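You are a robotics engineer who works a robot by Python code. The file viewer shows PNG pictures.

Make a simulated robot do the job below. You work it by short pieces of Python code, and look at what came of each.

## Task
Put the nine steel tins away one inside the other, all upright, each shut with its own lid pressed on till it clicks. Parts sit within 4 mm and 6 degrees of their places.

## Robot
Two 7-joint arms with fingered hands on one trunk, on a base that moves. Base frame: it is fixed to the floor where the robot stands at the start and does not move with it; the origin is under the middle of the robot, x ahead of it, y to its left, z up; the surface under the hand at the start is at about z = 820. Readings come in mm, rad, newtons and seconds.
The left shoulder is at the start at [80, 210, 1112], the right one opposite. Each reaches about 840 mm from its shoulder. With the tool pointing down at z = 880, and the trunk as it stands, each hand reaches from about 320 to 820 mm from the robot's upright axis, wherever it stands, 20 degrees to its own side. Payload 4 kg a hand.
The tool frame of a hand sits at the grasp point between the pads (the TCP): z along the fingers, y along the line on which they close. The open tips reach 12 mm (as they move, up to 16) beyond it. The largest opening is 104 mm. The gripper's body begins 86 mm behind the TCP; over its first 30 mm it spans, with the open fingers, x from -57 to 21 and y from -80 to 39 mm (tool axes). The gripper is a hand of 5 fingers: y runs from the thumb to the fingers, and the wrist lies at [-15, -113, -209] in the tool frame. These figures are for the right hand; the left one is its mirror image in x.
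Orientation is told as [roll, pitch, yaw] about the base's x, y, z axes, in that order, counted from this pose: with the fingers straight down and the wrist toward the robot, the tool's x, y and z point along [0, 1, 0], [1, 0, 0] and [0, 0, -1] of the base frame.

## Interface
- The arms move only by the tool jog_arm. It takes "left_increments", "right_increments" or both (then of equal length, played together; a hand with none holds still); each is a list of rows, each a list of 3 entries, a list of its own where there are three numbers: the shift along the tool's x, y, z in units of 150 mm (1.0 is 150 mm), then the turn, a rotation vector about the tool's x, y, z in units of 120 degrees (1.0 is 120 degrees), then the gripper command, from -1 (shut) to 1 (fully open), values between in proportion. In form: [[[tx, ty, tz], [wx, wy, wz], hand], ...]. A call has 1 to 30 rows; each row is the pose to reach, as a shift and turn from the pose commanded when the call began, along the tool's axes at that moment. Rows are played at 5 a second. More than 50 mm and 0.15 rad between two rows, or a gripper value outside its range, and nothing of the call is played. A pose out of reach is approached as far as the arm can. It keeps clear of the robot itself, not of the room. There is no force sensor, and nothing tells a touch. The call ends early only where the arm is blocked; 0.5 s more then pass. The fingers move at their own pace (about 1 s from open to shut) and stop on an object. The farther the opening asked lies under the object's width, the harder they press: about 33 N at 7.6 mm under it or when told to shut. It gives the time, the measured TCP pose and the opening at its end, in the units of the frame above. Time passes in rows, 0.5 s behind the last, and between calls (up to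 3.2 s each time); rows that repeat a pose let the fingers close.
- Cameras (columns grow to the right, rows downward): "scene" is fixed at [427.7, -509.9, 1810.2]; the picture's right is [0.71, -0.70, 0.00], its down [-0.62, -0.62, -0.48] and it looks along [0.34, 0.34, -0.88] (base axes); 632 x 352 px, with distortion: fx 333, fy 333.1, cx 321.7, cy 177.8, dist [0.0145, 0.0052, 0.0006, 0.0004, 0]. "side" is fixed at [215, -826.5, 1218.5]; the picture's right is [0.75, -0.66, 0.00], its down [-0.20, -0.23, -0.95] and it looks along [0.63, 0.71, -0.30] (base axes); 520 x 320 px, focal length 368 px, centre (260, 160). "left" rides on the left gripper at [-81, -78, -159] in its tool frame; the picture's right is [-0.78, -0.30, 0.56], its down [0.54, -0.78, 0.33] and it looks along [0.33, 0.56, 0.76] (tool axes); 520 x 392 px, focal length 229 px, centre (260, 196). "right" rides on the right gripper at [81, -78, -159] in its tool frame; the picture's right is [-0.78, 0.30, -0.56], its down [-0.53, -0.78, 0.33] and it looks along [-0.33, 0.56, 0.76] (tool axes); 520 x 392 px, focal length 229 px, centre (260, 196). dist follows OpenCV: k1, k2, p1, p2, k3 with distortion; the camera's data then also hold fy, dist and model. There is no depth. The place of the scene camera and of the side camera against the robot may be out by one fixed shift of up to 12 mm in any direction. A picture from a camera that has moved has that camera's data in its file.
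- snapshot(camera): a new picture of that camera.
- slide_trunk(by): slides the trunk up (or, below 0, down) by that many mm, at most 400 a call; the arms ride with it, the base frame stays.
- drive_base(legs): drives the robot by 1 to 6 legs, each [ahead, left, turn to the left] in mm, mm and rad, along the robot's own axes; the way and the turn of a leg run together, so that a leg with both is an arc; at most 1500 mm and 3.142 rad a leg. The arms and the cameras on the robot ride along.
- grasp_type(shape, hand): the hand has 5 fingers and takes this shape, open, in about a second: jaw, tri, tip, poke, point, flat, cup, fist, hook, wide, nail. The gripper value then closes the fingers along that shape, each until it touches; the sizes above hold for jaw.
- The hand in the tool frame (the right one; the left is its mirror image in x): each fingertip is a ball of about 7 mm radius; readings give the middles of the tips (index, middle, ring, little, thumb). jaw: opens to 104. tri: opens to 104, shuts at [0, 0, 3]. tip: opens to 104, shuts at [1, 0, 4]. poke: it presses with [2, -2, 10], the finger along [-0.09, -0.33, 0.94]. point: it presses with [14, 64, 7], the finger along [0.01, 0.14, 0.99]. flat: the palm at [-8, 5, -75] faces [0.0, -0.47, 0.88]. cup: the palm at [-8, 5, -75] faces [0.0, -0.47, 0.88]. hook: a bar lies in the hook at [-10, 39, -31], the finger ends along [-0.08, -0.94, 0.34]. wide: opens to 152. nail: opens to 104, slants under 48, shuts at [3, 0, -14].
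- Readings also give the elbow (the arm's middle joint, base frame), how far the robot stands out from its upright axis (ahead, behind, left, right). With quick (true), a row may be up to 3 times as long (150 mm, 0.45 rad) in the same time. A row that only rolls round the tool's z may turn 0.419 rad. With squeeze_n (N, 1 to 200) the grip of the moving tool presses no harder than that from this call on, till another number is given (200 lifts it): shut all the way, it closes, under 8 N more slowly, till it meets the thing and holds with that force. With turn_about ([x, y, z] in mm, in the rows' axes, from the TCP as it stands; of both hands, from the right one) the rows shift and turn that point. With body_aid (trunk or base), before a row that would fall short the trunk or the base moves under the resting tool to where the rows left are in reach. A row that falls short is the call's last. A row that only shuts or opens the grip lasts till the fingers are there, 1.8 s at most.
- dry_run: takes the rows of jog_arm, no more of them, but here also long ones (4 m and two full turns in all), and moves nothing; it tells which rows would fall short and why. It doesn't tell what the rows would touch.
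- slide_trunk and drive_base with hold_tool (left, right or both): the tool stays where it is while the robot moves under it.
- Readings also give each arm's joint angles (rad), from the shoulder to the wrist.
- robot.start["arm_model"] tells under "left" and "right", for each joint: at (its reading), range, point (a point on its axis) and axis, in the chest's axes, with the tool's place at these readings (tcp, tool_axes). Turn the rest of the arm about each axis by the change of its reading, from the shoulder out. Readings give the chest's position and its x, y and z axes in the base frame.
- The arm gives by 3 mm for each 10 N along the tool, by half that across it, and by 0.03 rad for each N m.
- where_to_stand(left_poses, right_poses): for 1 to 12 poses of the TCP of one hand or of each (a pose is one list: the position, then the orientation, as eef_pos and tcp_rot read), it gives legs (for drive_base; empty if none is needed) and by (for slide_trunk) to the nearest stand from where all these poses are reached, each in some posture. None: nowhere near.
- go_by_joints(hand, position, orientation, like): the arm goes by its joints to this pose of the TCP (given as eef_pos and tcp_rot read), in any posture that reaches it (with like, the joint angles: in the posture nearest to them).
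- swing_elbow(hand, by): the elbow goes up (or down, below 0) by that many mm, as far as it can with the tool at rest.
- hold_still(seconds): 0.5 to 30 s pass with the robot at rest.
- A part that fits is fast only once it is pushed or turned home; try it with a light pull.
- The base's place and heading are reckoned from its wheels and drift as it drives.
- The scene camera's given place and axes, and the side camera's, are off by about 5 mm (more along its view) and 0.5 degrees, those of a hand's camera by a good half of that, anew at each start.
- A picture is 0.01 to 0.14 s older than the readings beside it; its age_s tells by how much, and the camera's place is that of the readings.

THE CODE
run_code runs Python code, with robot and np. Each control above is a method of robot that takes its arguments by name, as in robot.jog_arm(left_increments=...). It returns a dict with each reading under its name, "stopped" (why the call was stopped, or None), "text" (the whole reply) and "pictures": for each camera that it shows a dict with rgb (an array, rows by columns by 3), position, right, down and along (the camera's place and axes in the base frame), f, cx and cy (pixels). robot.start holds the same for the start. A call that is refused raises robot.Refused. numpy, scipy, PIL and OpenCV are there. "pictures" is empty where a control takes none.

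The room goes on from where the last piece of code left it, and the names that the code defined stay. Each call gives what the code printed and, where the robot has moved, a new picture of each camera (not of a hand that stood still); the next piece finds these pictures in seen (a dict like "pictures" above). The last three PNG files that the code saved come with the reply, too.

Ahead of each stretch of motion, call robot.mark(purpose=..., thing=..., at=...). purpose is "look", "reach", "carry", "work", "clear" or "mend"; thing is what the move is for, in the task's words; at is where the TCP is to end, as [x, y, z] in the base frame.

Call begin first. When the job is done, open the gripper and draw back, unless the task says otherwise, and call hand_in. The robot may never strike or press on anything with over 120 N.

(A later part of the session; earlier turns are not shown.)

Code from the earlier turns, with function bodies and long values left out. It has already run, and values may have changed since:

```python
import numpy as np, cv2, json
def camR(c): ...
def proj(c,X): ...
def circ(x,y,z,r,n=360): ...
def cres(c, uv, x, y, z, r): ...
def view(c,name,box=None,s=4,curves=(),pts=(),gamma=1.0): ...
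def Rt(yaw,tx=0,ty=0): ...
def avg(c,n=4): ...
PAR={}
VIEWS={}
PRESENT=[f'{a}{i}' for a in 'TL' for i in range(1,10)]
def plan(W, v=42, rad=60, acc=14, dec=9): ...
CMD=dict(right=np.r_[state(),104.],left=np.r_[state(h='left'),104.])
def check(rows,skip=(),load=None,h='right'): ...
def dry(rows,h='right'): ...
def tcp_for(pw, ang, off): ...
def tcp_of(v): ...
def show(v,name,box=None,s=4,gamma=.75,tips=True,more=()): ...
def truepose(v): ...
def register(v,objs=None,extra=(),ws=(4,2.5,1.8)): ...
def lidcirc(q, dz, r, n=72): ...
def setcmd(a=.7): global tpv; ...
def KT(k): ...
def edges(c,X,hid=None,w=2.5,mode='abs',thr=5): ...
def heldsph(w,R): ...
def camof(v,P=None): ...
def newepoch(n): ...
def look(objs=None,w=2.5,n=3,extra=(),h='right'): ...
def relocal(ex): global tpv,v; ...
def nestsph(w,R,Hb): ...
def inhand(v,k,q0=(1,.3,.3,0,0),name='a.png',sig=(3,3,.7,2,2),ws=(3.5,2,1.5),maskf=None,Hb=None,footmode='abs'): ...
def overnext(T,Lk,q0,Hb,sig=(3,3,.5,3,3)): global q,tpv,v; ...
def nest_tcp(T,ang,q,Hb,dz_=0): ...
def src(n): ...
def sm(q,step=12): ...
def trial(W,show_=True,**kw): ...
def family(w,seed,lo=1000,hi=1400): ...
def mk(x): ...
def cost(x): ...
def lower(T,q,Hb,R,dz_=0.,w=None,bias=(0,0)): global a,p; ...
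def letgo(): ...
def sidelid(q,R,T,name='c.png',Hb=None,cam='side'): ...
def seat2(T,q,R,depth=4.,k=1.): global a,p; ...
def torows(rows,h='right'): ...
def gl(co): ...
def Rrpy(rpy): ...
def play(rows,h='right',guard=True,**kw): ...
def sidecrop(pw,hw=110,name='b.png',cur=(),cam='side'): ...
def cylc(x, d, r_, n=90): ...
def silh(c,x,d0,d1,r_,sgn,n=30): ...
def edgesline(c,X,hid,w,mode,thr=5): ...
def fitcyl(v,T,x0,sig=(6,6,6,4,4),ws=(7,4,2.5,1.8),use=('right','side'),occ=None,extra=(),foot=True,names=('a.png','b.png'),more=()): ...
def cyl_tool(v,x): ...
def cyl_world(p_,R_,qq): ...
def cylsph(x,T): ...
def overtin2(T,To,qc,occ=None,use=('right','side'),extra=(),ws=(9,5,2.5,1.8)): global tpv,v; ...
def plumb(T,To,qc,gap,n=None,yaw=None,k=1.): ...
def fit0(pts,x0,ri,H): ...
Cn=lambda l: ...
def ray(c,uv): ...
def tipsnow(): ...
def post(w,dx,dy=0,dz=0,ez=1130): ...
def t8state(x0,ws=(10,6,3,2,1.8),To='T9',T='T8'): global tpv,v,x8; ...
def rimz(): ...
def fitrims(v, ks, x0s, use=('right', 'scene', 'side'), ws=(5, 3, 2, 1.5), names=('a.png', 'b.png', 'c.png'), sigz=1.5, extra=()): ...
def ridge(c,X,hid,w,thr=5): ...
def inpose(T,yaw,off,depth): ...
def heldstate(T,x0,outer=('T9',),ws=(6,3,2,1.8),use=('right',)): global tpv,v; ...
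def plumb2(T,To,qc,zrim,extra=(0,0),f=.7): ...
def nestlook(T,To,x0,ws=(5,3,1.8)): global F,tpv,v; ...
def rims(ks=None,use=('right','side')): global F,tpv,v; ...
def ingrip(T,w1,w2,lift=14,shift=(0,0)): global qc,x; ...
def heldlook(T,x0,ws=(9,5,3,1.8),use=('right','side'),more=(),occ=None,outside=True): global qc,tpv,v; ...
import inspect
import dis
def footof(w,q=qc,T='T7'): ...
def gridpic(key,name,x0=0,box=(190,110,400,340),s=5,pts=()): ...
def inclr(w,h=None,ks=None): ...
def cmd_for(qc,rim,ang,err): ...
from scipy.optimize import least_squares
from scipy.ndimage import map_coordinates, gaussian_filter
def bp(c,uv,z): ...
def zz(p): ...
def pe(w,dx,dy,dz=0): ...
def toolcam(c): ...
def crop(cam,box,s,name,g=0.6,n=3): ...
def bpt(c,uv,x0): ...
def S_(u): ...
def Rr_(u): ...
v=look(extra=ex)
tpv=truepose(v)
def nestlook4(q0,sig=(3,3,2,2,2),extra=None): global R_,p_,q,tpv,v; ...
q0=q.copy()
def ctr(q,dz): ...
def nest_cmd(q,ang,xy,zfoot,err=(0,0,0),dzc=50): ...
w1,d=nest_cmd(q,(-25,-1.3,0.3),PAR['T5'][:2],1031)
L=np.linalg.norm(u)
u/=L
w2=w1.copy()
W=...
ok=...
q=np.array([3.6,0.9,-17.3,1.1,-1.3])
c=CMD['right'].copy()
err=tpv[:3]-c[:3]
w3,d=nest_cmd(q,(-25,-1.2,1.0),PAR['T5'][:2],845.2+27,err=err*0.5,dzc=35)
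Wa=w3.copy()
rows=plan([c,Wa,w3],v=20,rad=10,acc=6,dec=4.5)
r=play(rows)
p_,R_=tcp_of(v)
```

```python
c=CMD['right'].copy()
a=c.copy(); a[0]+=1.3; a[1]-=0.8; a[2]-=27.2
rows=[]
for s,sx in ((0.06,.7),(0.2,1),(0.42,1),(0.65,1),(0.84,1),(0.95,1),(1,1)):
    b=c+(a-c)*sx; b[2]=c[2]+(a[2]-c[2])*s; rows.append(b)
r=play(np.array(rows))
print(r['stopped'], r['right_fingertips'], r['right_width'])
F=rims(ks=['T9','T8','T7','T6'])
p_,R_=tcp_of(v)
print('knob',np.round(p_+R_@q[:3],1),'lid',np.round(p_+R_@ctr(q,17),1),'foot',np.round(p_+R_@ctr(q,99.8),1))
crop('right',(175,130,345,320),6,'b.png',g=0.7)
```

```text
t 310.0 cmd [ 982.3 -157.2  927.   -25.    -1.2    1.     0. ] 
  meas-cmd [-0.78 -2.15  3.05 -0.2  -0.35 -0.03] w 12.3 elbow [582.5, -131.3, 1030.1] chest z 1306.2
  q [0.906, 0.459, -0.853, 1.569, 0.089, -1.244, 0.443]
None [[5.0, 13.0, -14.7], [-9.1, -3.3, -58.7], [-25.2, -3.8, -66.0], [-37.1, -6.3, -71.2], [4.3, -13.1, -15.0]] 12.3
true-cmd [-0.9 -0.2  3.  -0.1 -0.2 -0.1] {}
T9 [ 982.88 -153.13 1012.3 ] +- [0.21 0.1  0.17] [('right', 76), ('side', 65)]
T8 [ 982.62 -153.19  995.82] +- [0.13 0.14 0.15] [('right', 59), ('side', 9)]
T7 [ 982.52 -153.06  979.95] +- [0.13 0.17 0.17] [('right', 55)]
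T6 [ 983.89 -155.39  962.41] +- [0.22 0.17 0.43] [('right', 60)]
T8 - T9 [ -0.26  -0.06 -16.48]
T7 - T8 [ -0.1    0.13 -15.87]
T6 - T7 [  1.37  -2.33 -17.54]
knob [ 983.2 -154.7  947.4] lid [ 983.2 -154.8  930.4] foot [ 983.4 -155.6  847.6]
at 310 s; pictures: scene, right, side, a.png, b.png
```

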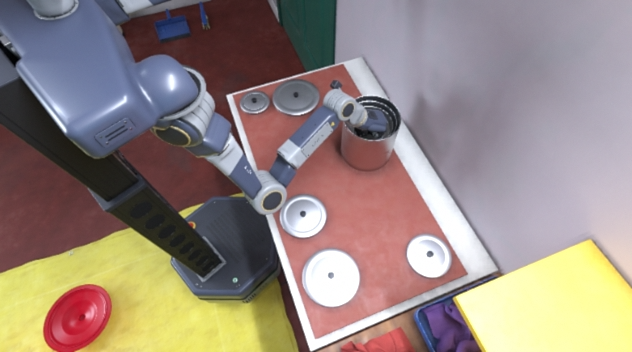

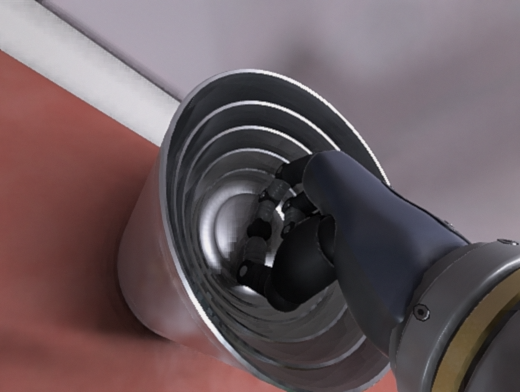

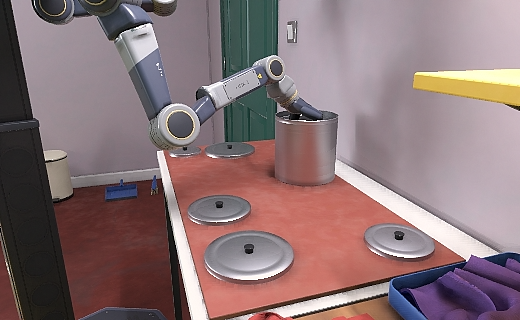

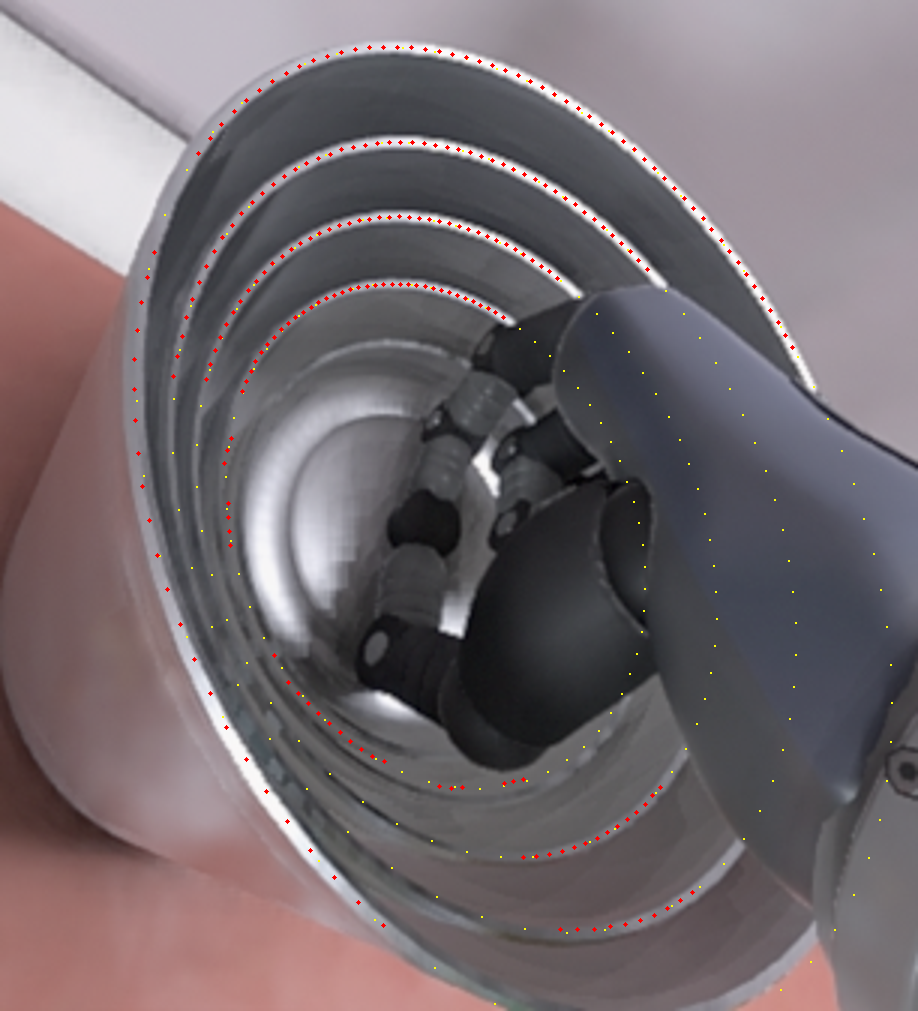

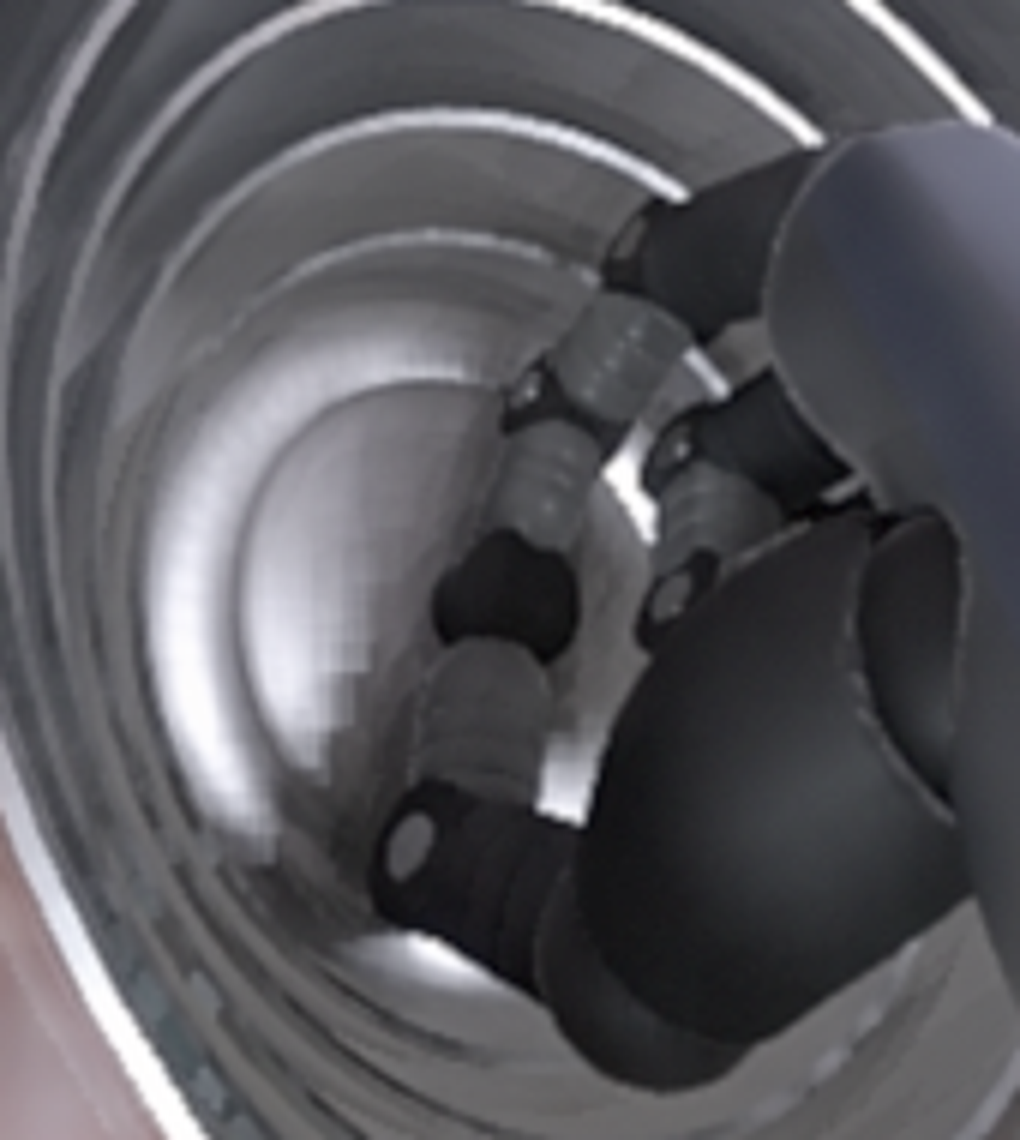

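```python
def ridge(v,k,z,ctr0,a0,a1,n=24,w=3.0,dr=None,dark=False):
    c=camof(v); G=gaussian_filter(np.asarray(v['c']['rgb']).astype(float).mean(2),0.5)
    out=[]
    for a in np.radians(np.linspace(a0,a1,n)):
        rr=PAR[k][3]+np.linspace(-w,w,41)+1.0
        X=np.c_[ctr0[0]+rr*np.cos(a),ctr0[1]+rr*np.sin(a),np.full(41,z)]
        uv=np.array(proj(c,X))[:,:2]; g=map_coordinates(G,[uv[:,1],uv[:,0]],order=3)
        if dark: g=-g
        g=g-np.linspace(g[0],g[-1],41); i=g.argmax(); m=g>0.5*g[i]
        lo=i
        while lo>0 and m[lo-1]: lo-=1
        hi=i
        while hi<40 and m[hi+1]: hi+=1
        ww=g[lo:hi+1]-0.5*g[i]
        out.append((np.degrees(a),(rr[lo:hi+1]*ww).sum()/ww.sum()-PAR[k][3],g[i]))
    return np.array(out)
keys=list(VIEWS.keys())[-3:]; print(keys)
for key in keys[-2:]:
    vv=VIEWS[key]; print(key)
    for k,z in (('T8',996.0),('T7',979.9),('T6',963.8),('T5',947.6)):
        o=ridge(vv,k,z,(983,-153.5),-5,65,n=8); print(k,np.round(o[:,1],1),np.round(o[:,2]).astype(int))
```

```text
['right95', 'right96', 'right97']
right96
T8 [1.1 1.4 1.4 1.5 1.8 2.  2.  2. ] [185 184 193 184 157 126 105  90]
T7 [1.4 1.6 1.7 1.9 2.  2.1 2.2 2.3] [174 160 148 150 134  91  84  60]
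T6 [1.7 1.5 1.5 1.4 1.4 1.3 1.2 1. ] [111 119 104 101  48  52  37  16]
code199:15: RuntimeWarning: invalid value encountered in scalar divide
  out.append((np.degrees(a),(rr[lo:hi+1]*ww).sum()/ww.sum()-PAR[k][3],g[i]))
T5 [ 1.7  1.2  0.7  0.3 -0.4 -0.5  nan  nan] [46 12 18 26  7  3  0  0]
right97
T8 [0.9 0.9 1.  1.2 1.2 1.4 1.5 1.7] [171 187 201 190 158 128 101  83]
T7 [1.2 1.3 1.3 1.5 1.5 1.6 1.8 1.9] [184 191 190 160 132 109  78  53]
T6 [1.4 1.2 0.9 1.  0.9 0.7 0.8 0.7] [160 143 123 101  81  43  40  29]
T5 [ 1.1  0.5  0.1 -0.2 -0.5 -0.8 -0.5  3.7] [40 56 37 31 36  9  7  0]
at 310 s; pictures: none, as the robot has not moved
```

```python
c=CMD['right'].copy()
robot.mark(purpose='clear',thing='shut nest of four, now in tin 5',at=[982.,-157.,1050.])
rows=[]
for dz,w in ((1.5,16),(2.5,22),(3.5,23),(8,23),(18,23),(34,25),(52,30),(68,34),(78,36),(82,36)):
    b=c.copy(); b[2]+=dz; b[6]=w; rows.append(b)
r=play(np.array(rows),squeeze_n=200)
print(r['stopped'], r['right_fingertips'], r['right_width'])
F=rims(ks=['T9','T8','T7','T6','T5'])
crop('right',(140,140,320,340),5,'b.png',g=0.7)
```

```text
t 312.7 cmd [ 982.3 -157.2 1009.   -25.    -1.2    1.    36. ] 
  meas-cmd [-0.78 -0.35 -0.65 -0.08 -0.06 -0.03] w 36.3 elbow [611.8, -154.5, 1048.3] chest z 1307.3
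  q [0.846, 0.604, -0.782, 1.689, 0.173, -1.487, 0.457]
None [[1.6, 25.5, -13.4], [-9.4, -3.5, -47.3], [-25.0, -6.7, -55.6], [-36.8, -8.4, -61.8], [0.6, -26.0, -14.6]] 36.3
true-cmd [-0.9  1.1 -0.6  0.   0.  -0.2] {}
Traceback (most recent call last):
  File "code200", line 8, in <module>
    F=rims(ks=['T9','T8','T7','T6','T5'])
  File "code144", line 11, in rims
    F=fitrims(v,ks,[PAR[k] for k in ks],use=use,names=('a.png',),sigz=.4,ws=(7,4,2.5,1.5))
  File "code135", line 13, in fitrims
    e=ridge(c,X,hid,w_)
TypeError: ridge() missing 2 required positional arguments: 'a0' and 'a1'
at 313 s; pictures: scene, right, side
```

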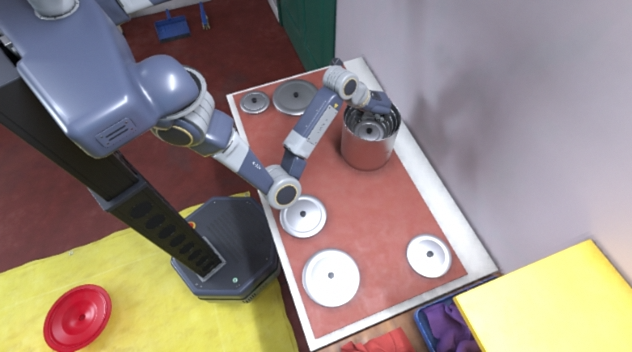

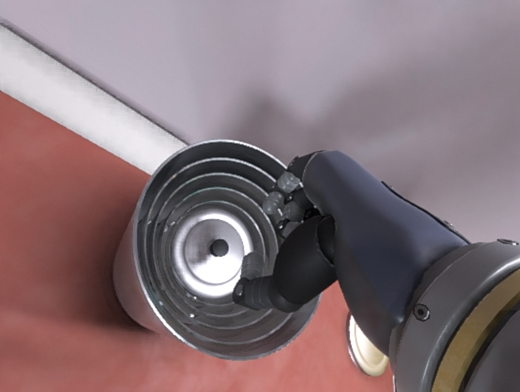

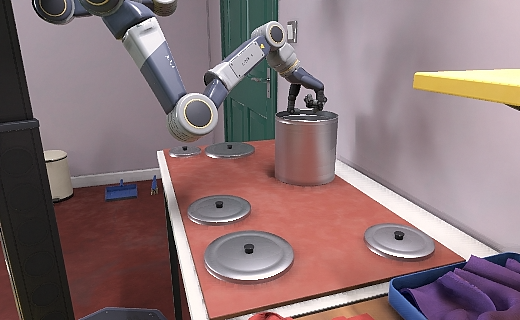

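```python
ridge_r=ridge
import io,contextlib
s=io.StringIO()
with contextlib.redirect_stdout(s): dis.dis(fitrims)
t=s.getvalue()
import re
lines=[l for l in t.splitlines() if re.search(r'LOAD_(GLOBAL|FAST|CONST|ATTR|DEREF)|STORE|COMPARE|BINARY|CALL',l)]
out=[]
for l in lines:
    m=re.search(r'\((.*)\)\s*$',l); ln=re.match(r'\s*(\d+)\s',l)
    op=re.search(r'[A-Z_]{4,}',l).group(0)
    out.append(('\n'+ln.group(1)+': ' if ln else '')+(('='+m.group(1)) if op.startswith('STORE') and m else (m.group(1) if m else op[:9].lower())))
print(' '.join(out).replace(' + NULL|self','').replace(' + NULL','')[:5000])
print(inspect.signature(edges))
```

```text
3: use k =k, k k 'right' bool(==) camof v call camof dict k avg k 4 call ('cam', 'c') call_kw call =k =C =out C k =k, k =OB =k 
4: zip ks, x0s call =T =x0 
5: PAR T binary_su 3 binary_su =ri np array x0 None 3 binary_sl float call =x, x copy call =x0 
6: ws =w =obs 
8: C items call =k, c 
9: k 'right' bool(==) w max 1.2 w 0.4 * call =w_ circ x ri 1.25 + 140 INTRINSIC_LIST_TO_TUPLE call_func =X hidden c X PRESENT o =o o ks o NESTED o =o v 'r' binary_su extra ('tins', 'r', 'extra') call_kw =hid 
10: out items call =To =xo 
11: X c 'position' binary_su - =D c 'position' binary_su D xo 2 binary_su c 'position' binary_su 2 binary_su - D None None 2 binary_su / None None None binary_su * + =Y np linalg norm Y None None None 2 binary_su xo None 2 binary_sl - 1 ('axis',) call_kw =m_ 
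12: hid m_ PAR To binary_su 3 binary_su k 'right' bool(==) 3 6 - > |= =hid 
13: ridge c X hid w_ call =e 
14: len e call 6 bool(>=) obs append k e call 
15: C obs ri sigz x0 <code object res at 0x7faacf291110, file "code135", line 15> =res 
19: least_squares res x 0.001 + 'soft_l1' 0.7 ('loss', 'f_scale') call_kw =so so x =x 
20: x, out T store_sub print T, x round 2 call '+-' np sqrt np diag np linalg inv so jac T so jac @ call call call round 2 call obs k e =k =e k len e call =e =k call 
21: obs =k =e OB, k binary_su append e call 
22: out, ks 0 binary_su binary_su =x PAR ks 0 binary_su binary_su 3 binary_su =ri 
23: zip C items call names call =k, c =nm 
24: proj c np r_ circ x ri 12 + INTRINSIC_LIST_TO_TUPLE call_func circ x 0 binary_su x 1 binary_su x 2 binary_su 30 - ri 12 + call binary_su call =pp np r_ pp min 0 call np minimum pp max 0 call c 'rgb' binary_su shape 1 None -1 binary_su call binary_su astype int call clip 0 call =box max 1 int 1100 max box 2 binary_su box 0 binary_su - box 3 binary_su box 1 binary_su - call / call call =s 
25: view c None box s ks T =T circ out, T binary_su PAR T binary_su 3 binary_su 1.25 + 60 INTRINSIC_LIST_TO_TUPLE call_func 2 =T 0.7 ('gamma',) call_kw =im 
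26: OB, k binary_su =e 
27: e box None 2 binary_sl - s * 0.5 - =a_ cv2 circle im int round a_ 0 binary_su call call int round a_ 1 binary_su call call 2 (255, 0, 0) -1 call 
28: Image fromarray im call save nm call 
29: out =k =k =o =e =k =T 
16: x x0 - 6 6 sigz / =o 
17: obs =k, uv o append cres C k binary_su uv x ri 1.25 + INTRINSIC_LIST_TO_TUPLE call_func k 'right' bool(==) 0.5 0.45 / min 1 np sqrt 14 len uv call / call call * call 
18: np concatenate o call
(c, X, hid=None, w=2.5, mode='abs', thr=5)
at 313 s; pictures: none, as the robot has not moved
```

```python
def src(f,n=4000):
    s=io.StringIO()
    with contextlib.redirect_stdout(s): dis.dis(f)
    out=[]
    for l in s.getvalue().splitlines():
        if not re.search(r'LOAD_(GLOBAL|FAST|CONST|ATTR|DEREF)|STORE|COMPARE|BINARY|CALL|RETURN',l): continue
        m=re.search(r'\((.*)\)\s*$',l); ln=re.match(r'\s*(\d+)\s',l); op=re.search(r'[A-Z_]{4,}',l).group(0)
        out.append(('\n'+ln.group(1)+': ' if ln else '')+(('='+m.group(1)) if op.startswith('STORE') and m else (m.group(1) if m else {'BINARY_SUBSCR':'[]','BINARY_SLICE':'[:]','CALL':'()','CALL_KW':'()'}.get(op,op[:8].lower()))))
    print(' '.join(out).replace(' + NULL|self','').replace(' + NULL','')[:n])
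src(edges); src(view,1500); src(proj,1200)
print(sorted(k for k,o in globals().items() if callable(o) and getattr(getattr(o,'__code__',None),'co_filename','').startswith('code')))
```

```text
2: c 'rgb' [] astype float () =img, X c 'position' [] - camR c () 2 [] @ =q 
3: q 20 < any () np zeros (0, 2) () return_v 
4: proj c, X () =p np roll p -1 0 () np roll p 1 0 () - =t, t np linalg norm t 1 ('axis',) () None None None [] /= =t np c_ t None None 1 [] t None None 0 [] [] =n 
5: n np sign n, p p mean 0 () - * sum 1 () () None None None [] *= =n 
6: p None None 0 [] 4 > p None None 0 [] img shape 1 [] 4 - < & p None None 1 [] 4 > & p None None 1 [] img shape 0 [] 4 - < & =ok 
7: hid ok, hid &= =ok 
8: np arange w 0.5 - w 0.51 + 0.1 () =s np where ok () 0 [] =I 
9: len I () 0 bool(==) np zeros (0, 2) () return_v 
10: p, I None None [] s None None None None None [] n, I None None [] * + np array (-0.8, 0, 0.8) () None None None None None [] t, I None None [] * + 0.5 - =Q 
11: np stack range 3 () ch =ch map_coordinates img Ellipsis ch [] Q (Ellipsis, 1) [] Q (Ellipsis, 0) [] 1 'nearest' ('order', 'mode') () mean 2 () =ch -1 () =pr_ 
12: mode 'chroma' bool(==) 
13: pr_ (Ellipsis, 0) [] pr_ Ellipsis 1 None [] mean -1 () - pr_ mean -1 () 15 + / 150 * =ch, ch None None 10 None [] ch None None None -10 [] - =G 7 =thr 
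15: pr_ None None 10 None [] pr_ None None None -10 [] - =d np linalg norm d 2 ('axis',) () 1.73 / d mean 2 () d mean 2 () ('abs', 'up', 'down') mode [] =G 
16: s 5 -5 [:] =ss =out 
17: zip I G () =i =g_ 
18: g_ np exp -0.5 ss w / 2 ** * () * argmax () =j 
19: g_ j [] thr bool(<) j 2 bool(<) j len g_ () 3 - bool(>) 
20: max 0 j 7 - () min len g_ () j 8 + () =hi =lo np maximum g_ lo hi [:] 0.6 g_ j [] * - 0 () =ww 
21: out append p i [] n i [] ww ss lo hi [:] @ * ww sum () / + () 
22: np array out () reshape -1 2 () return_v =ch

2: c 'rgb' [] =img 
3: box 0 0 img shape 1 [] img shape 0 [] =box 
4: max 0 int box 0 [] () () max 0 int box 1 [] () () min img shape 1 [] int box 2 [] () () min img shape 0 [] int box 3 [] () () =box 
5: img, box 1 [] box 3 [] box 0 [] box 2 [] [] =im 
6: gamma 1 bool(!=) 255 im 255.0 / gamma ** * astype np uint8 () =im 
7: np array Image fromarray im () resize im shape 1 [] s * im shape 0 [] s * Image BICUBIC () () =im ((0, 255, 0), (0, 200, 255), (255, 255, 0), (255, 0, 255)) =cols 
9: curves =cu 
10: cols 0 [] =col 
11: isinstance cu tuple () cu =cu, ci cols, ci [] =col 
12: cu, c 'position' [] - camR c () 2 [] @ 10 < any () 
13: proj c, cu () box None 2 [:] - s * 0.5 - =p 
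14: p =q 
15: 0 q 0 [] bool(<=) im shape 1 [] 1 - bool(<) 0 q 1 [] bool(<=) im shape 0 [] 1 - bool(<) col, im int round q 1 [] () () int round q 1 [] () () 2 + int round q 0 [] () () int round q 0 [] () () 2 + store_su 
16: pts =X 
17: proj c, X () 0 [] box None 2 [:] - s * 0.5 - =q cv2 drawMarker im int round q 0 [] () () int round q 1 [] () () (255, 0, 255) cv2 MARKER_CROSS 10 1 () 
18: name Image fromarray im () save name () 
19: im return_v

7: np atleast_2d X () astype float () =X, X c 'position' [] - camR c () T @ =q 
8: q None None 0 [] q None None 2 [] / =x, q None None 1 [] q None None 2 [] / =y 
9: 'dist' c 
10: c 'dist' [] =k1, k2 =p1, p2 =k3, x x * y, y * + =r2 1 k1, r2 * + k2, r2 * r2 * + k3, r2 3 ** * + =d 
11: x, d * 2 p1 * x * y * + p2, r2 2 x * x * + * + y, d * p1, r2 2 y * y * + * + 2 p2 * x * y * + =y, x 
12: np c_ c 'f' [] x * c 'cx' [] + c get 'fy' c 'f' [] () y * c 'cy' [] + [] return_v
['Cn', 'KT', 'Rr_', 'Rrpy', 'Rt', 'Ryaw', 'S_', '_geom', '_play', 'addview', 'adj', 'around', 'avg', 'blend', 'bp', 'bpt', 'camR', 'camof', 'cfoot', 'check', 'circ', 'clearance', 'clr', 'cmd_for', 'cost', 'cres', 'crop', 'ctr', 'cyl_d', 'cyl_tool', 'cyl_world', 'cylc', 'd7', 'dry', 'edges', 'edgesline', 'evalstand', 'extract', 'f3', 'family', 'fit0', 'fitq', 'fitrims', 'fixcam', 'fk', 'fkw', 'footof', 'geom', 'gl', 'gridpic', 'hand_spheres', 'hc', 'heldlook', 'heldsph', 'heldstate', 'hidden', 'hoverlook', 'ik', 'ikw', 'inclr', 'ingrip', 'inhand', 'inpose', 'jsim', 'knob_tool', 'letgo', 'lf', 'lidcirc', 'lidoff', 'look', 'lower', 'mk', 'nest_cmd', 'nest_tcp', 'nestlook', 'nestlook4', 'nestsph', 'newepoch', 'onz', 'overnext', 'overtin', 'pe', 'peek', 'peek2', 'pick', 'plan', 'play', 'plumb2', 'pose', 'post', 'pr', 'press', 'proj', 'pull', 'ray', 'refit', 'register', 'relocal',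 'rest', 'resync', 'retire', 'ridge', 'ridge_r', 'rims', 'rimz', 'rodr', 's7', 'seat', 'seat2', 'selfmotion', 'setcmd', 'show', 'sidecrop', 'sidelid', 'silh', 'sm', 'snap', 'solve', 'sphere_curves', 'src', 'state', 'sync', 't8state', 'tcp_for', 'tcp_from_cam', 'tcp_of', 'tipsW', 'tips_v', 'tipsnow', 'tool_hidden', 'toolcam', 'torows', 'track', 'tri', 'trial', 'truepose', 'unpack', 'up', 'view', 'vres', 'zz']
at 313 s; pictures: none, as the robot has not moved
```

```python
def ridge(c,X,hid=None,w=2.5,thr=6):
    img=c['rgb'].astype(float).mean(2)
    q_=(X-c['position'])@camR(c)[2]
    if (q_<20).any(): return np.zeros((0,2))
    p=proj(c,X); t=np.roll(p,-1,0)-np.roll(p,1,0); t/=np.linalg.norm(t,axis=1)[:,None]; n=np.c_[t[:,1],-t[:,0]]
    ok=(p[:,0]>4)&(p[:,0]<img.shape[1]-4)&(p[:,1]>4)&(p[:,1]<img.shape[0]-4)
    if hid is not None: ok&=~hid
    I=np.where(ok)[0]
    if len(I)==0: return np.zeros((0,2))
    s=np.arange(-w-2.0,w+2.01,0.1)
    Q=p[I,None,None]+s[None,:,None,None]*n[I,None,None]+np.array((-0.8,0,0.8))[None,None,:,None]*t[I,None,None]-0.5
    pr_=map_coordinates(img,[Q[...,1],Q[...,0]],order=1,mode='nearest').mean(2)
    G=pr_[:,20:-20]-np.maximum(pr_[:,:-40],pr_[:,40:]); Gm=pr_[:,20:-20]-0.5*(pr_[:,:-40]+pr_[:,40:]); ss=s[20:-20]
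    out=[]
    for i,g_,gm in zip(I,G,Gm):
        j=(gm*np.exp(-0.5*(ss/w)**2)).argmax()
        if g_[j]<thr or j<2 or j>len(g_)-3: continue
        lo,hi=max(0,j-9),min(len(g_),j+10); ww=np.maximum(gm[lo:hi]-0.6*gm[j],0)
        out.append(p[i]+n[i]*(ww@ss[lo:hi])/ww.sum())
    return np.array(out).reshape(-1,2)
F=fitrims(v,['T9','T8','T7','T6','T5'],[PAR[k] for k in ['T9','T8','T7','T6','T5']],use=('right',),names=('a.png',),sigz=.3,ws=(3,2,1.5))
# knob
cR=camof(v); kx=np.array([983,-154.5,946.5])
for w_ in (4,2.5,1.8):
    X=circ(kx[0],kx[1],kx[2]-0.5,9.2,60); e=edges(cR,X,None,w_,'up')
    ang_=np.degrees(np.arctan2(*(e-e.mean(0))[:,::-1].T))
    e=e[np.abs(ang_)<105]
    kx[:2]=least_squares(lambda p:cres(cR,e,p[0],p[1],kx[2]-.5,9.2),kx[:2]+1e-3,loss='soft_l1').x
print('knob',kx,len(e))
view(cR,'b.png',box=(145,165,300,330),s=6,curves=[circ(kx[0],kx[1],kx[2]-.5,9.2,40),circ(kx[0],kx[1],kx[2]-13.5,48.4,90),(circ(*F['T5'][:3],51.5+1.25,90),2)],gamma=0.7)
```

```text
T9 [ 983.8  -152.95 1012.2 ] +- [0.21 0.16 0.26] [('right', 51)]
T8 [ 982.89 -153.07  995.85] +- [0.14 0.15 0.31] [('right', 86)]
T7 [ 983.01 -153.08  979.76] +- [0.15 0.17 0.3 ] [('right', 89)]
T6 [ 982.71 -154.33  963.83] +- [0.17 0.21 0.27] [('right', 81)]
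T5 [ 982.29 -155.95  947.57] +- [0.19 0.26 0.28] [('right', 85)]
knob [ 984.06 -154.31  946.5 ] 33
at 313 s; pictures: a.png, b.png
```

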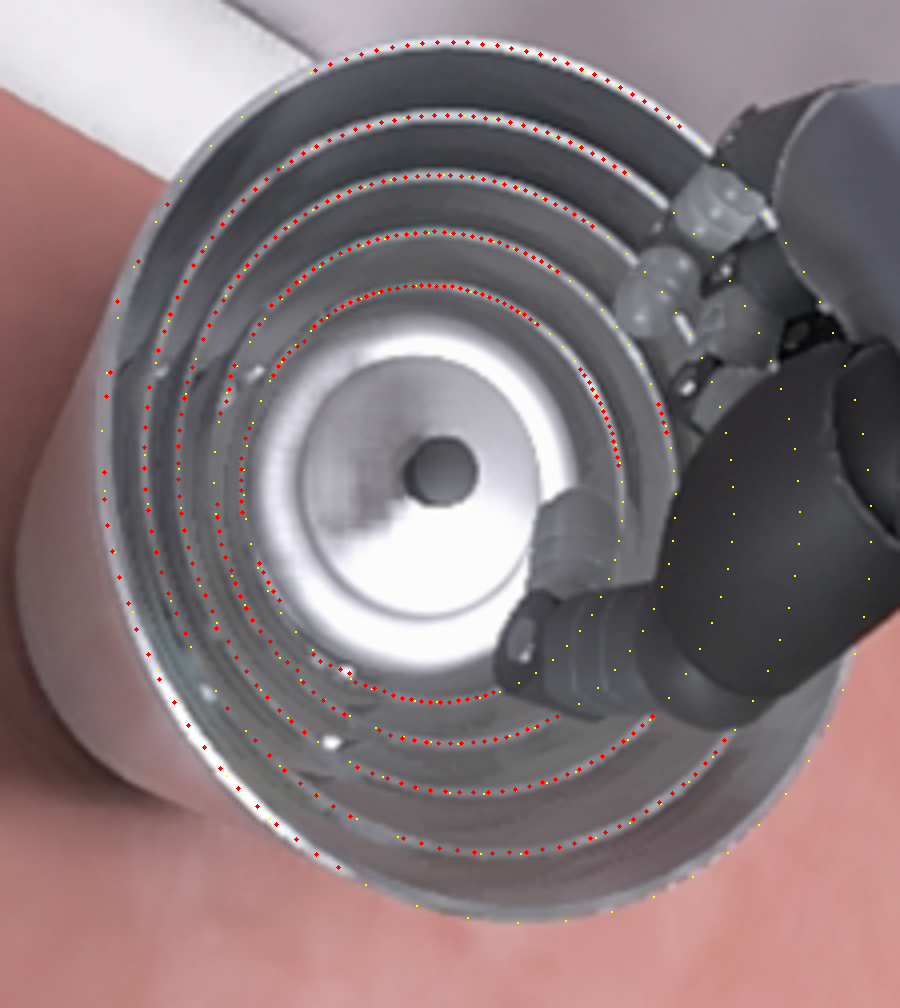

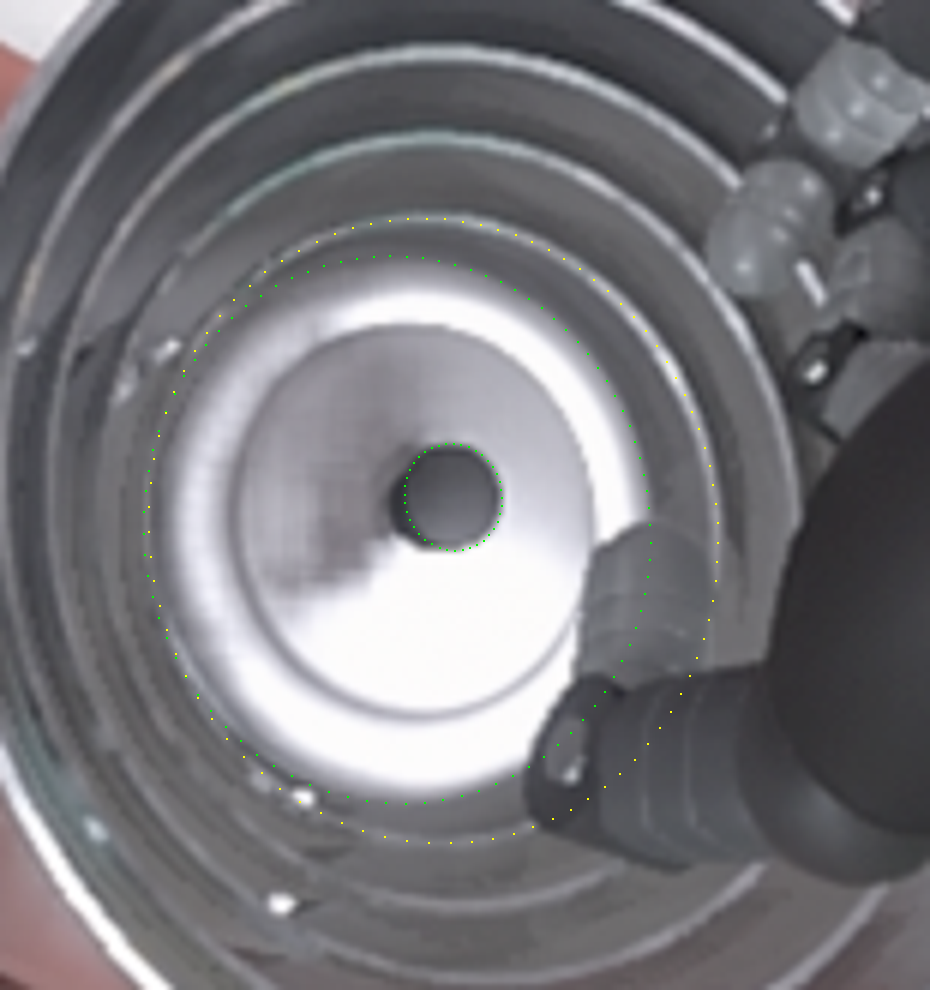

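```python
PAR['T9'][:3]=(983.9,-153.1,1012.2); PAR['T8'][:3]=(983.2,-153.05,996.1); PAR['T7'][:3]=(983.3,-153.1,979.8); PAR['T6'][:3]=(982.95,-154.2,964.2); PAR['T5'][:3]=(982.55,-155.8,947.6)
def nhover(k):
    global v,tpv,p_,R_,KW
    v=look(); register(v); tpv=truepose(v); p_,R_=tcp_of(v)
    k0=R_.T@(KT(k)-p_)
    qh=inhand(v,k,q0=np.r_[k0,-tpv[4],-tpv[5]],sig=(3,3,0.4,0.3,0.3),name='b.png')
    KW=p_+R_@qh[:3]
    print('true-cmd',np.round(tpv-CMD['right'][:6],1),'knob',np.round(KW,1),'was',np.round(KT(k),1))
    return qh
setcmd(0.7)
c=CMD['right'].copy()
ang=(14,0,0)
hov=np.r_[tcp_for(KT('L5'),ang,[2.5,0.5,8]),ang,28]
W=[c,np.r_[c[0]-2,c[1]+6,1036,-24,-1,1,34],np.r_[925,10,1025,-9,0,0,30],np.r_[hov[0]+14,hov[1]-45,hov[2]+45,10,0,0,28],hov]
rows=plan(W,v=46,rad=50,acc=13,dec=9)
print(np.round(rows,1)); print(check(rows[1:])); print(dry(rows))
```

```text
[[ 981.  -154.7 1015.   -24.7   -1.2    1.    35.5]
 [ 976.8 -142.3 1028.   -23.4   -1.     0.9   34.3]
 [ 967.1 -113.6 1033.1  -20.6   -0.8    0.8   33.1]
 [ 953.5  -73.7 1030.7  -16.8   -0.5    0.5   32.1]
 [ 939.2  -31.7 1027.8  -12.9   -0.3    0.3   31. ]
 [ 925.6    9.8 1019.9   -9.1   -0.1    0.1   30.2]
 [ 913.6   49.6 1004.3   -5.7   -0.     0.    29.7]
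 [ 902.6   87.8  984.4   -2.6    0.     0.    29.3]
 [ 891.6  125.9  964.4    0.6    0.     0.    29. ]
 [ 880.6  164.1  944.5    3.8    0.     0.    28.7]
 [ 869.7  202.1  924.6    6.9    0.     0.    28.3]
 [ 860.5  233.6  904.8    9.6    0.     0.    28.1]
 [ 853.6  256.5  886.8   11.5    0.     0.    28. ]
 [ 848.8  272.   872.5   12.9    0.     0.    28. ]
 [ 846.   281.1  863.5   13.7    0.     0.    28. ]
 [ 845.   284.4  860.2   14.     0.     0.    28. ]]
15 rows; hand clearance (np.float64(5.0), 'T9', (-9, 24, 4)) at row 0
every row is in reach
right fingertips at the last pose, as now bent (base frame): [[869.0, 290.0, 874.0], [845.0, 273.0, 906.0], [845.0, 256.0, 915.0], [846.0, 245.0, 922.0], [820.0, 277.0, 874.0]]
None
at 313 s; pictures: scene, side
```

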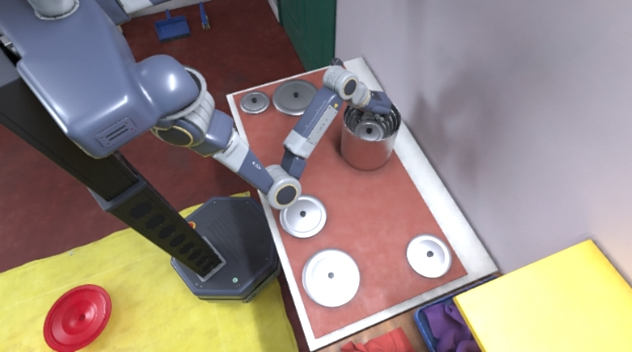

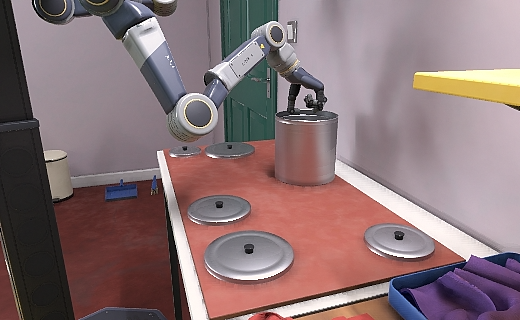

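```python
robot.mark(purpose='reach',thing='knob of lid 5 (counted from the smallest)',at=[845.,285.,834.])
r=play(rows)
print(r['stopped'], r['right_fingertips'], r['right_width'])
qh=nhover('L5')
```

```text
t 316.3 cmd [845.  284.4 860.2  14.    0.    0.   28. ] 
  meas-cmd [ 1.44 -2.33  0.45 -0.19 -0.   -0.11] w 29.1 elbow [641.2, -39.1, 1033.2] chest z 1307.1
  q [-0.016, 0.442, -1.222, 1.48, -0.14, -1.285, 1.045]
None [[2.2, 21.6, -12.9], [-7.5, -2.8, -47.2], [-25.0, -6.7, -55.6], [-35.7, -7.7, -62.3], [2.3, -21.6, -15.2]] 29.1
in hand [5.58 2.76 8.9  0.32 0.2 ] +- [0.2 0.1 0.3 0.3 0.3] bottom centre [ 5.65  2.63 31.4 ] n [79, 8, 7]
true-cmd [-1.7 -3.1  1.2 -0.1 -0.1 -0.2] knob [844.6 287.4 852.5] was [844.8 287.  852.2]
at 316 s; pictures: scene, right, side, b.png
```

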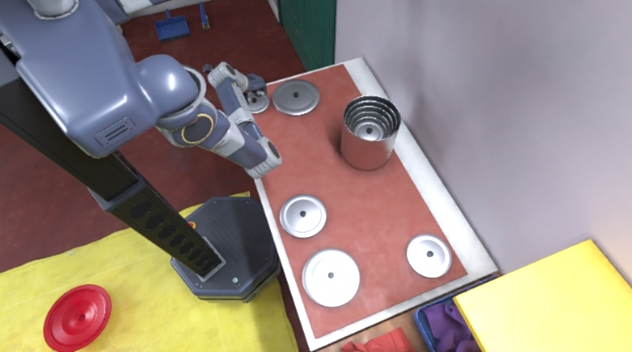

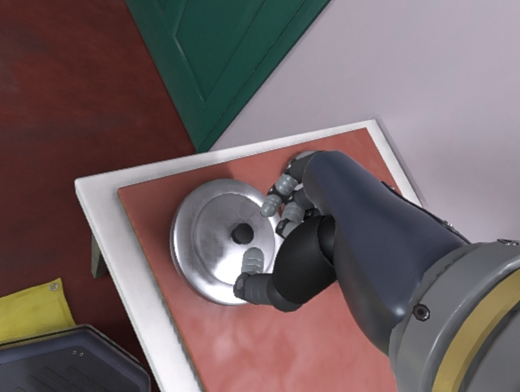

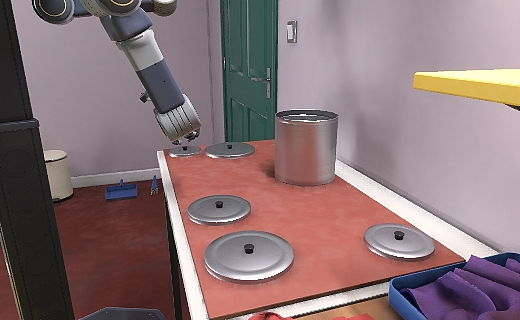

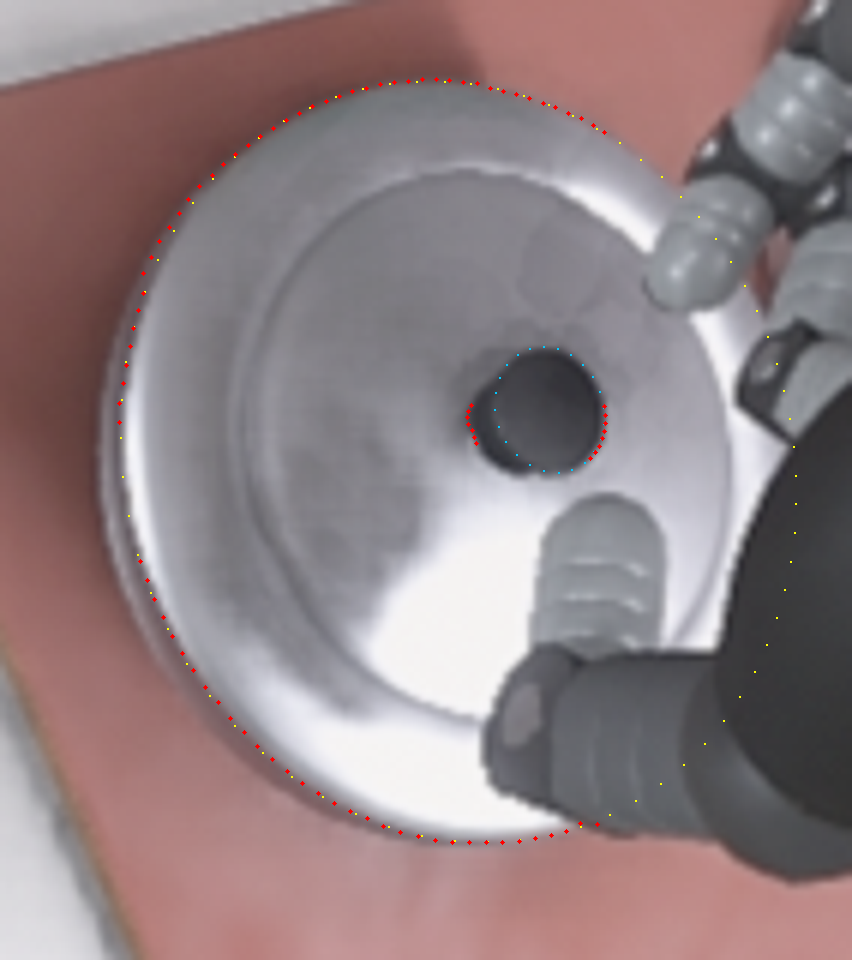

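```python
def npick(k,qh,lift=14,sq=14,tgt=(3.1,0.4,-18.8)):
    global q,v,tpv,p_,R_
    c=CMD['right'].copy(); a=c.copy()
    a[:3]+=Rt(*c[3:6])@(qh[:3]-np.array(tgt))
    rows=[]
    for s,sx in ((0.14,.55),(0.42,1),(0.7,1),(0.9,1),(1,1)):
        b=c+(a-c)*sx; b[2]=c[2]+(a[2]-c[2])*s; rows.append(b)
    b=a.copy(); b[6]=0; b[2]+=0.3
    rows+= [a.copy(),b,b+np.array([0,0,.2,0,0,0,0])]
    r=play(np.array(rows),squeeze_n=sq)
    print(r['stopped'], r['right_fingertips'][0], r['right_fingertips'][4], r['right_width'])
    robot.mark(purpose='carry',thing=f'lid {k[1]} onto tin {k[1]} (counted from the smallest)',at=[983.,-154.,float(round(PAR['T'+k[1]][2]-3))])
    r=play(np.array([np.r_[b[:2],b[2]+dz*lift,b[3:]] for dz in (0.2,0.55,0.87,1)]))
    print(r['stopped'], r['right_fingertips'][0], r['right_fingertips'][4], r['right_width'])
    if k in PRESENT: PRESENT.remove(k)
    w=CMD['right']; R=PAR[k][2]; ex=heldsph(np.r_[w[:2],w[2]+17,w[3:]],R)
    v=look(extra=ex); register(v,extra=ex); tpv=truepose(v); p_,R_=tcp_of(v)
    print('true-cmd',np.round(tpv-w[:6],1))
    q=inhand(v,k,q0=np.array([3.3,0.6,-17.4,0,0]),sig=(3,3,1,3,3),name='b.png')
    print('knob world',np.round(p_+R_@q[:3],1))
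    return q
q=npick('L5',qh)
```

```text
t 318.4 cmd [846.6 287.4 833.   14.    0.    0.    0. ] 
  meas-cmd [ 1.66 -2.01  1.55 -0.19 -0.4  -0.06] w 15.2 elbow [639.0, -37.8, 1026.8] chest z 1307.2
  q [-0.038, 0.429, -1.218, 1.391, -0.166, -1.203, 1.082]
None [2.7, 12.8, -12.9] [1.5, -16.5, -15.2] 15.2
t 319.7 cmd [846.6 287.4 846.8  14.    0.    0.    0. ] 
  meas-cmd [ 0.66 -1.31 -1.35 -0.31 -0.06 -0.  ] w 11.5 elbow [642.8, -41.7, 1029.7] chest z 1307.1
  q [-0.038, 0.435, -1.21, 1.428, -0.152, -1.241, 1.063]
None [2.4, 12.9, -14.8] [1.9, -15.3, -15.0] 11.5
true-cmd [-1.3 -2.3 -0.2 -0.   0.1 -0.2]
in hand [  2.59   0.39 -17.78   3.09  -1.29] +- [0.2 0.1 0.4 0.4 0.7] bottom centre [ 2.08 -0.83  4.68] n [80, 8, 7]
knob world [845.1 287.8 864.3]
at 320 s; pictures: scene, right, side, b.png
```

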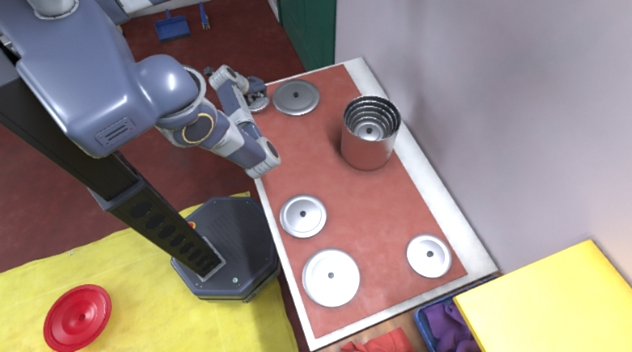

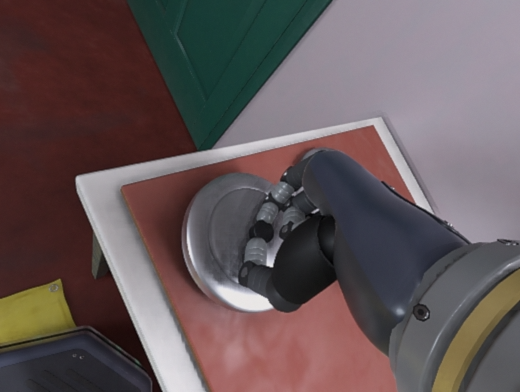

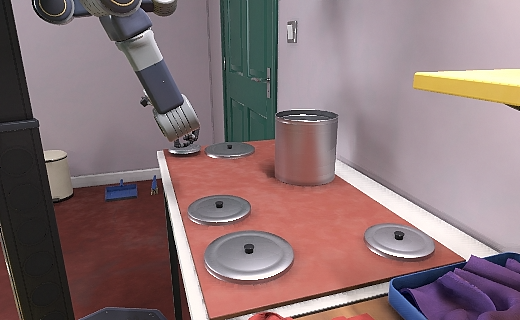

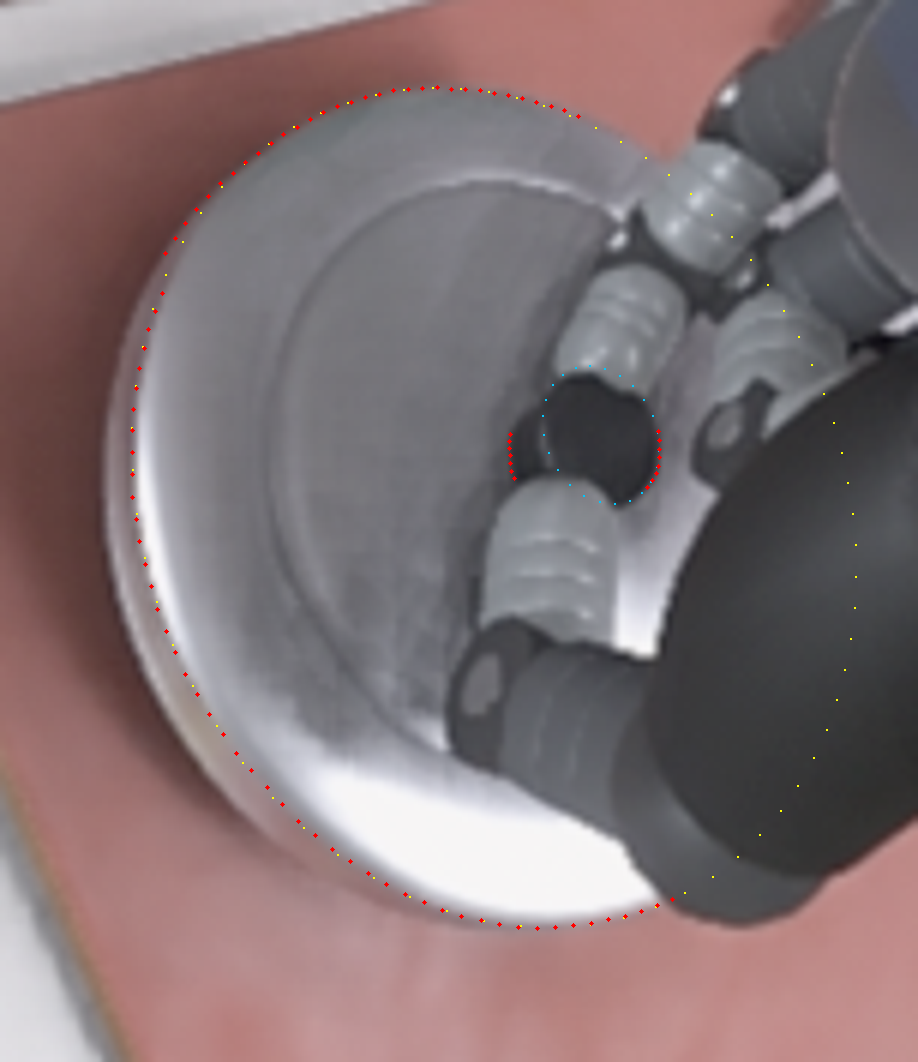

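```python
def lid_cmd(q,ang,xy,zbot,err=(0,0,0),dzc=19):
    R=Rt(*ang); m=R@ctr(q,dzc); f=R@ctr(q,22.5)
    return np.r_[xy[0]-m[0]-err[0],xy[1]-m[1]-err[1],zbot-f[2]-err[2],ang,CMD['right'][6]]
def lidpath_ok(rows,q,R,m=12):
    ok=True
    for w in rows:
        f=w[:3]+Rt(*w[3:6])@ctr(q,22.5); d=np.hypot(f[0]-984,f[1]+153)
        if d<88+R+m and f[2]<1012+m: ok=False; print('tight',np.round(w,1),round(d),round(f[2]))
    return ok
setcmd(0.5)
c=CMD['right'].copy()
w1=lid_cmd(q,(-22,-2.5,1),PAR['T6'][:2],1030); print(np.round(w1,1))
u=(w1[:2]-c[:2]); L=np.linalg.norm(u); u/=L
W=[c,np.r_[c[:2]+u*25,c[2]+35,12,0,0,0],np.r_[c[:2]+u*(L-195),w1[2]+6,-6,-1.5,0.5,0],w1]
rows=plan(W,v=42,rad=70,acc=10,dec=9)
ok=lidpath_ok(rows,q,57); print(len(rows),ok)
def sidefit(k,q,name='c.png'):
    cS=camof(dict(cam='side',c=avg('side',4))); R=PAR[k][2]; pk=p_+R_@q[:3]
    cur=[p_+lidcirc(q,12.7,R,90)@R_.T,(p_+lidcirc(q,22.5,R,90)@R_.T,2)]
    pp=proj(cS,pk)[0]; hw=int(R*368/1000+14)
    view(cS,name,box=(pp[0]-hw,pp[1]-16,pp[0]+hw,pp[1]+28),s=int(1100/(2*hw)),curves=cur,gamma=0.8)
    return cS
def lidlook(k,q,sig=(1,1,0.7,2,2)):
    global v,tpv,p_,R_
    w=CMD['right']; R=PAR[k][2]; ex=heldsph(np.r_[w[:2],w[2]+17,w[3:]],R)
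    v=look(extra=ex); register(v,extra=ex); tpv=truepose(v); p_,R_=tcp_of(v)
    print('true-cmd',np.round(tpv-w[:6],1),'lid centre',np.round(p_+R_@ctr(q,19),1),'bottom',np.round(p_+R_@ctr(q,22.5),1))
    return ex
if ok:
    r=play(rows); print(r['stopped'], r['right_fingertips'][0], r['right_fingertips'][4], r['right_width'])
    ex=lidlook('L5',q)
    cS=sidefit('L5',q)
    view(camof(v),'a.png',box=(110,120,350,370),s=4,curves=[p_+lidcirc(q,12.7,56.7,90)@R_.T,(circ(*PAR['T9'][:3],86.3,90),2),(circ(*PAR['T8'][:3],77.9,90),2)],gamma=0.75)
```

```text
[ 982.7 -156.4 1034.7  -22.    -2.5    1.     0. ]
17 True
t 323.5 cmd [ 982.7 -156.4 1034.7  -22.    -2.5    1.     0. ] 
  meas-cmd [ 0.12 -1.86 -0.97 -0.04 -0.14  0.03] w 11.8 elbow [623.1, -161.9, 1059.3] chest z 1307.0
  q [0.859, 0.651, -0.771, 1.723, 0.236, -1.515, 0.414]
None [5.6, 12.2, -14.3] [2.3, -14.9, -15.3] 11.8
true-cmd [-0.7 -0.3 -0.2  0.1 -0.  -0.1] lid centre [ 982.3 -154.5 1033.3] bottom [ 982.2 -154.5 1029.8]
at 324 s; pictures: scene, right, side, c.png, a.png
```

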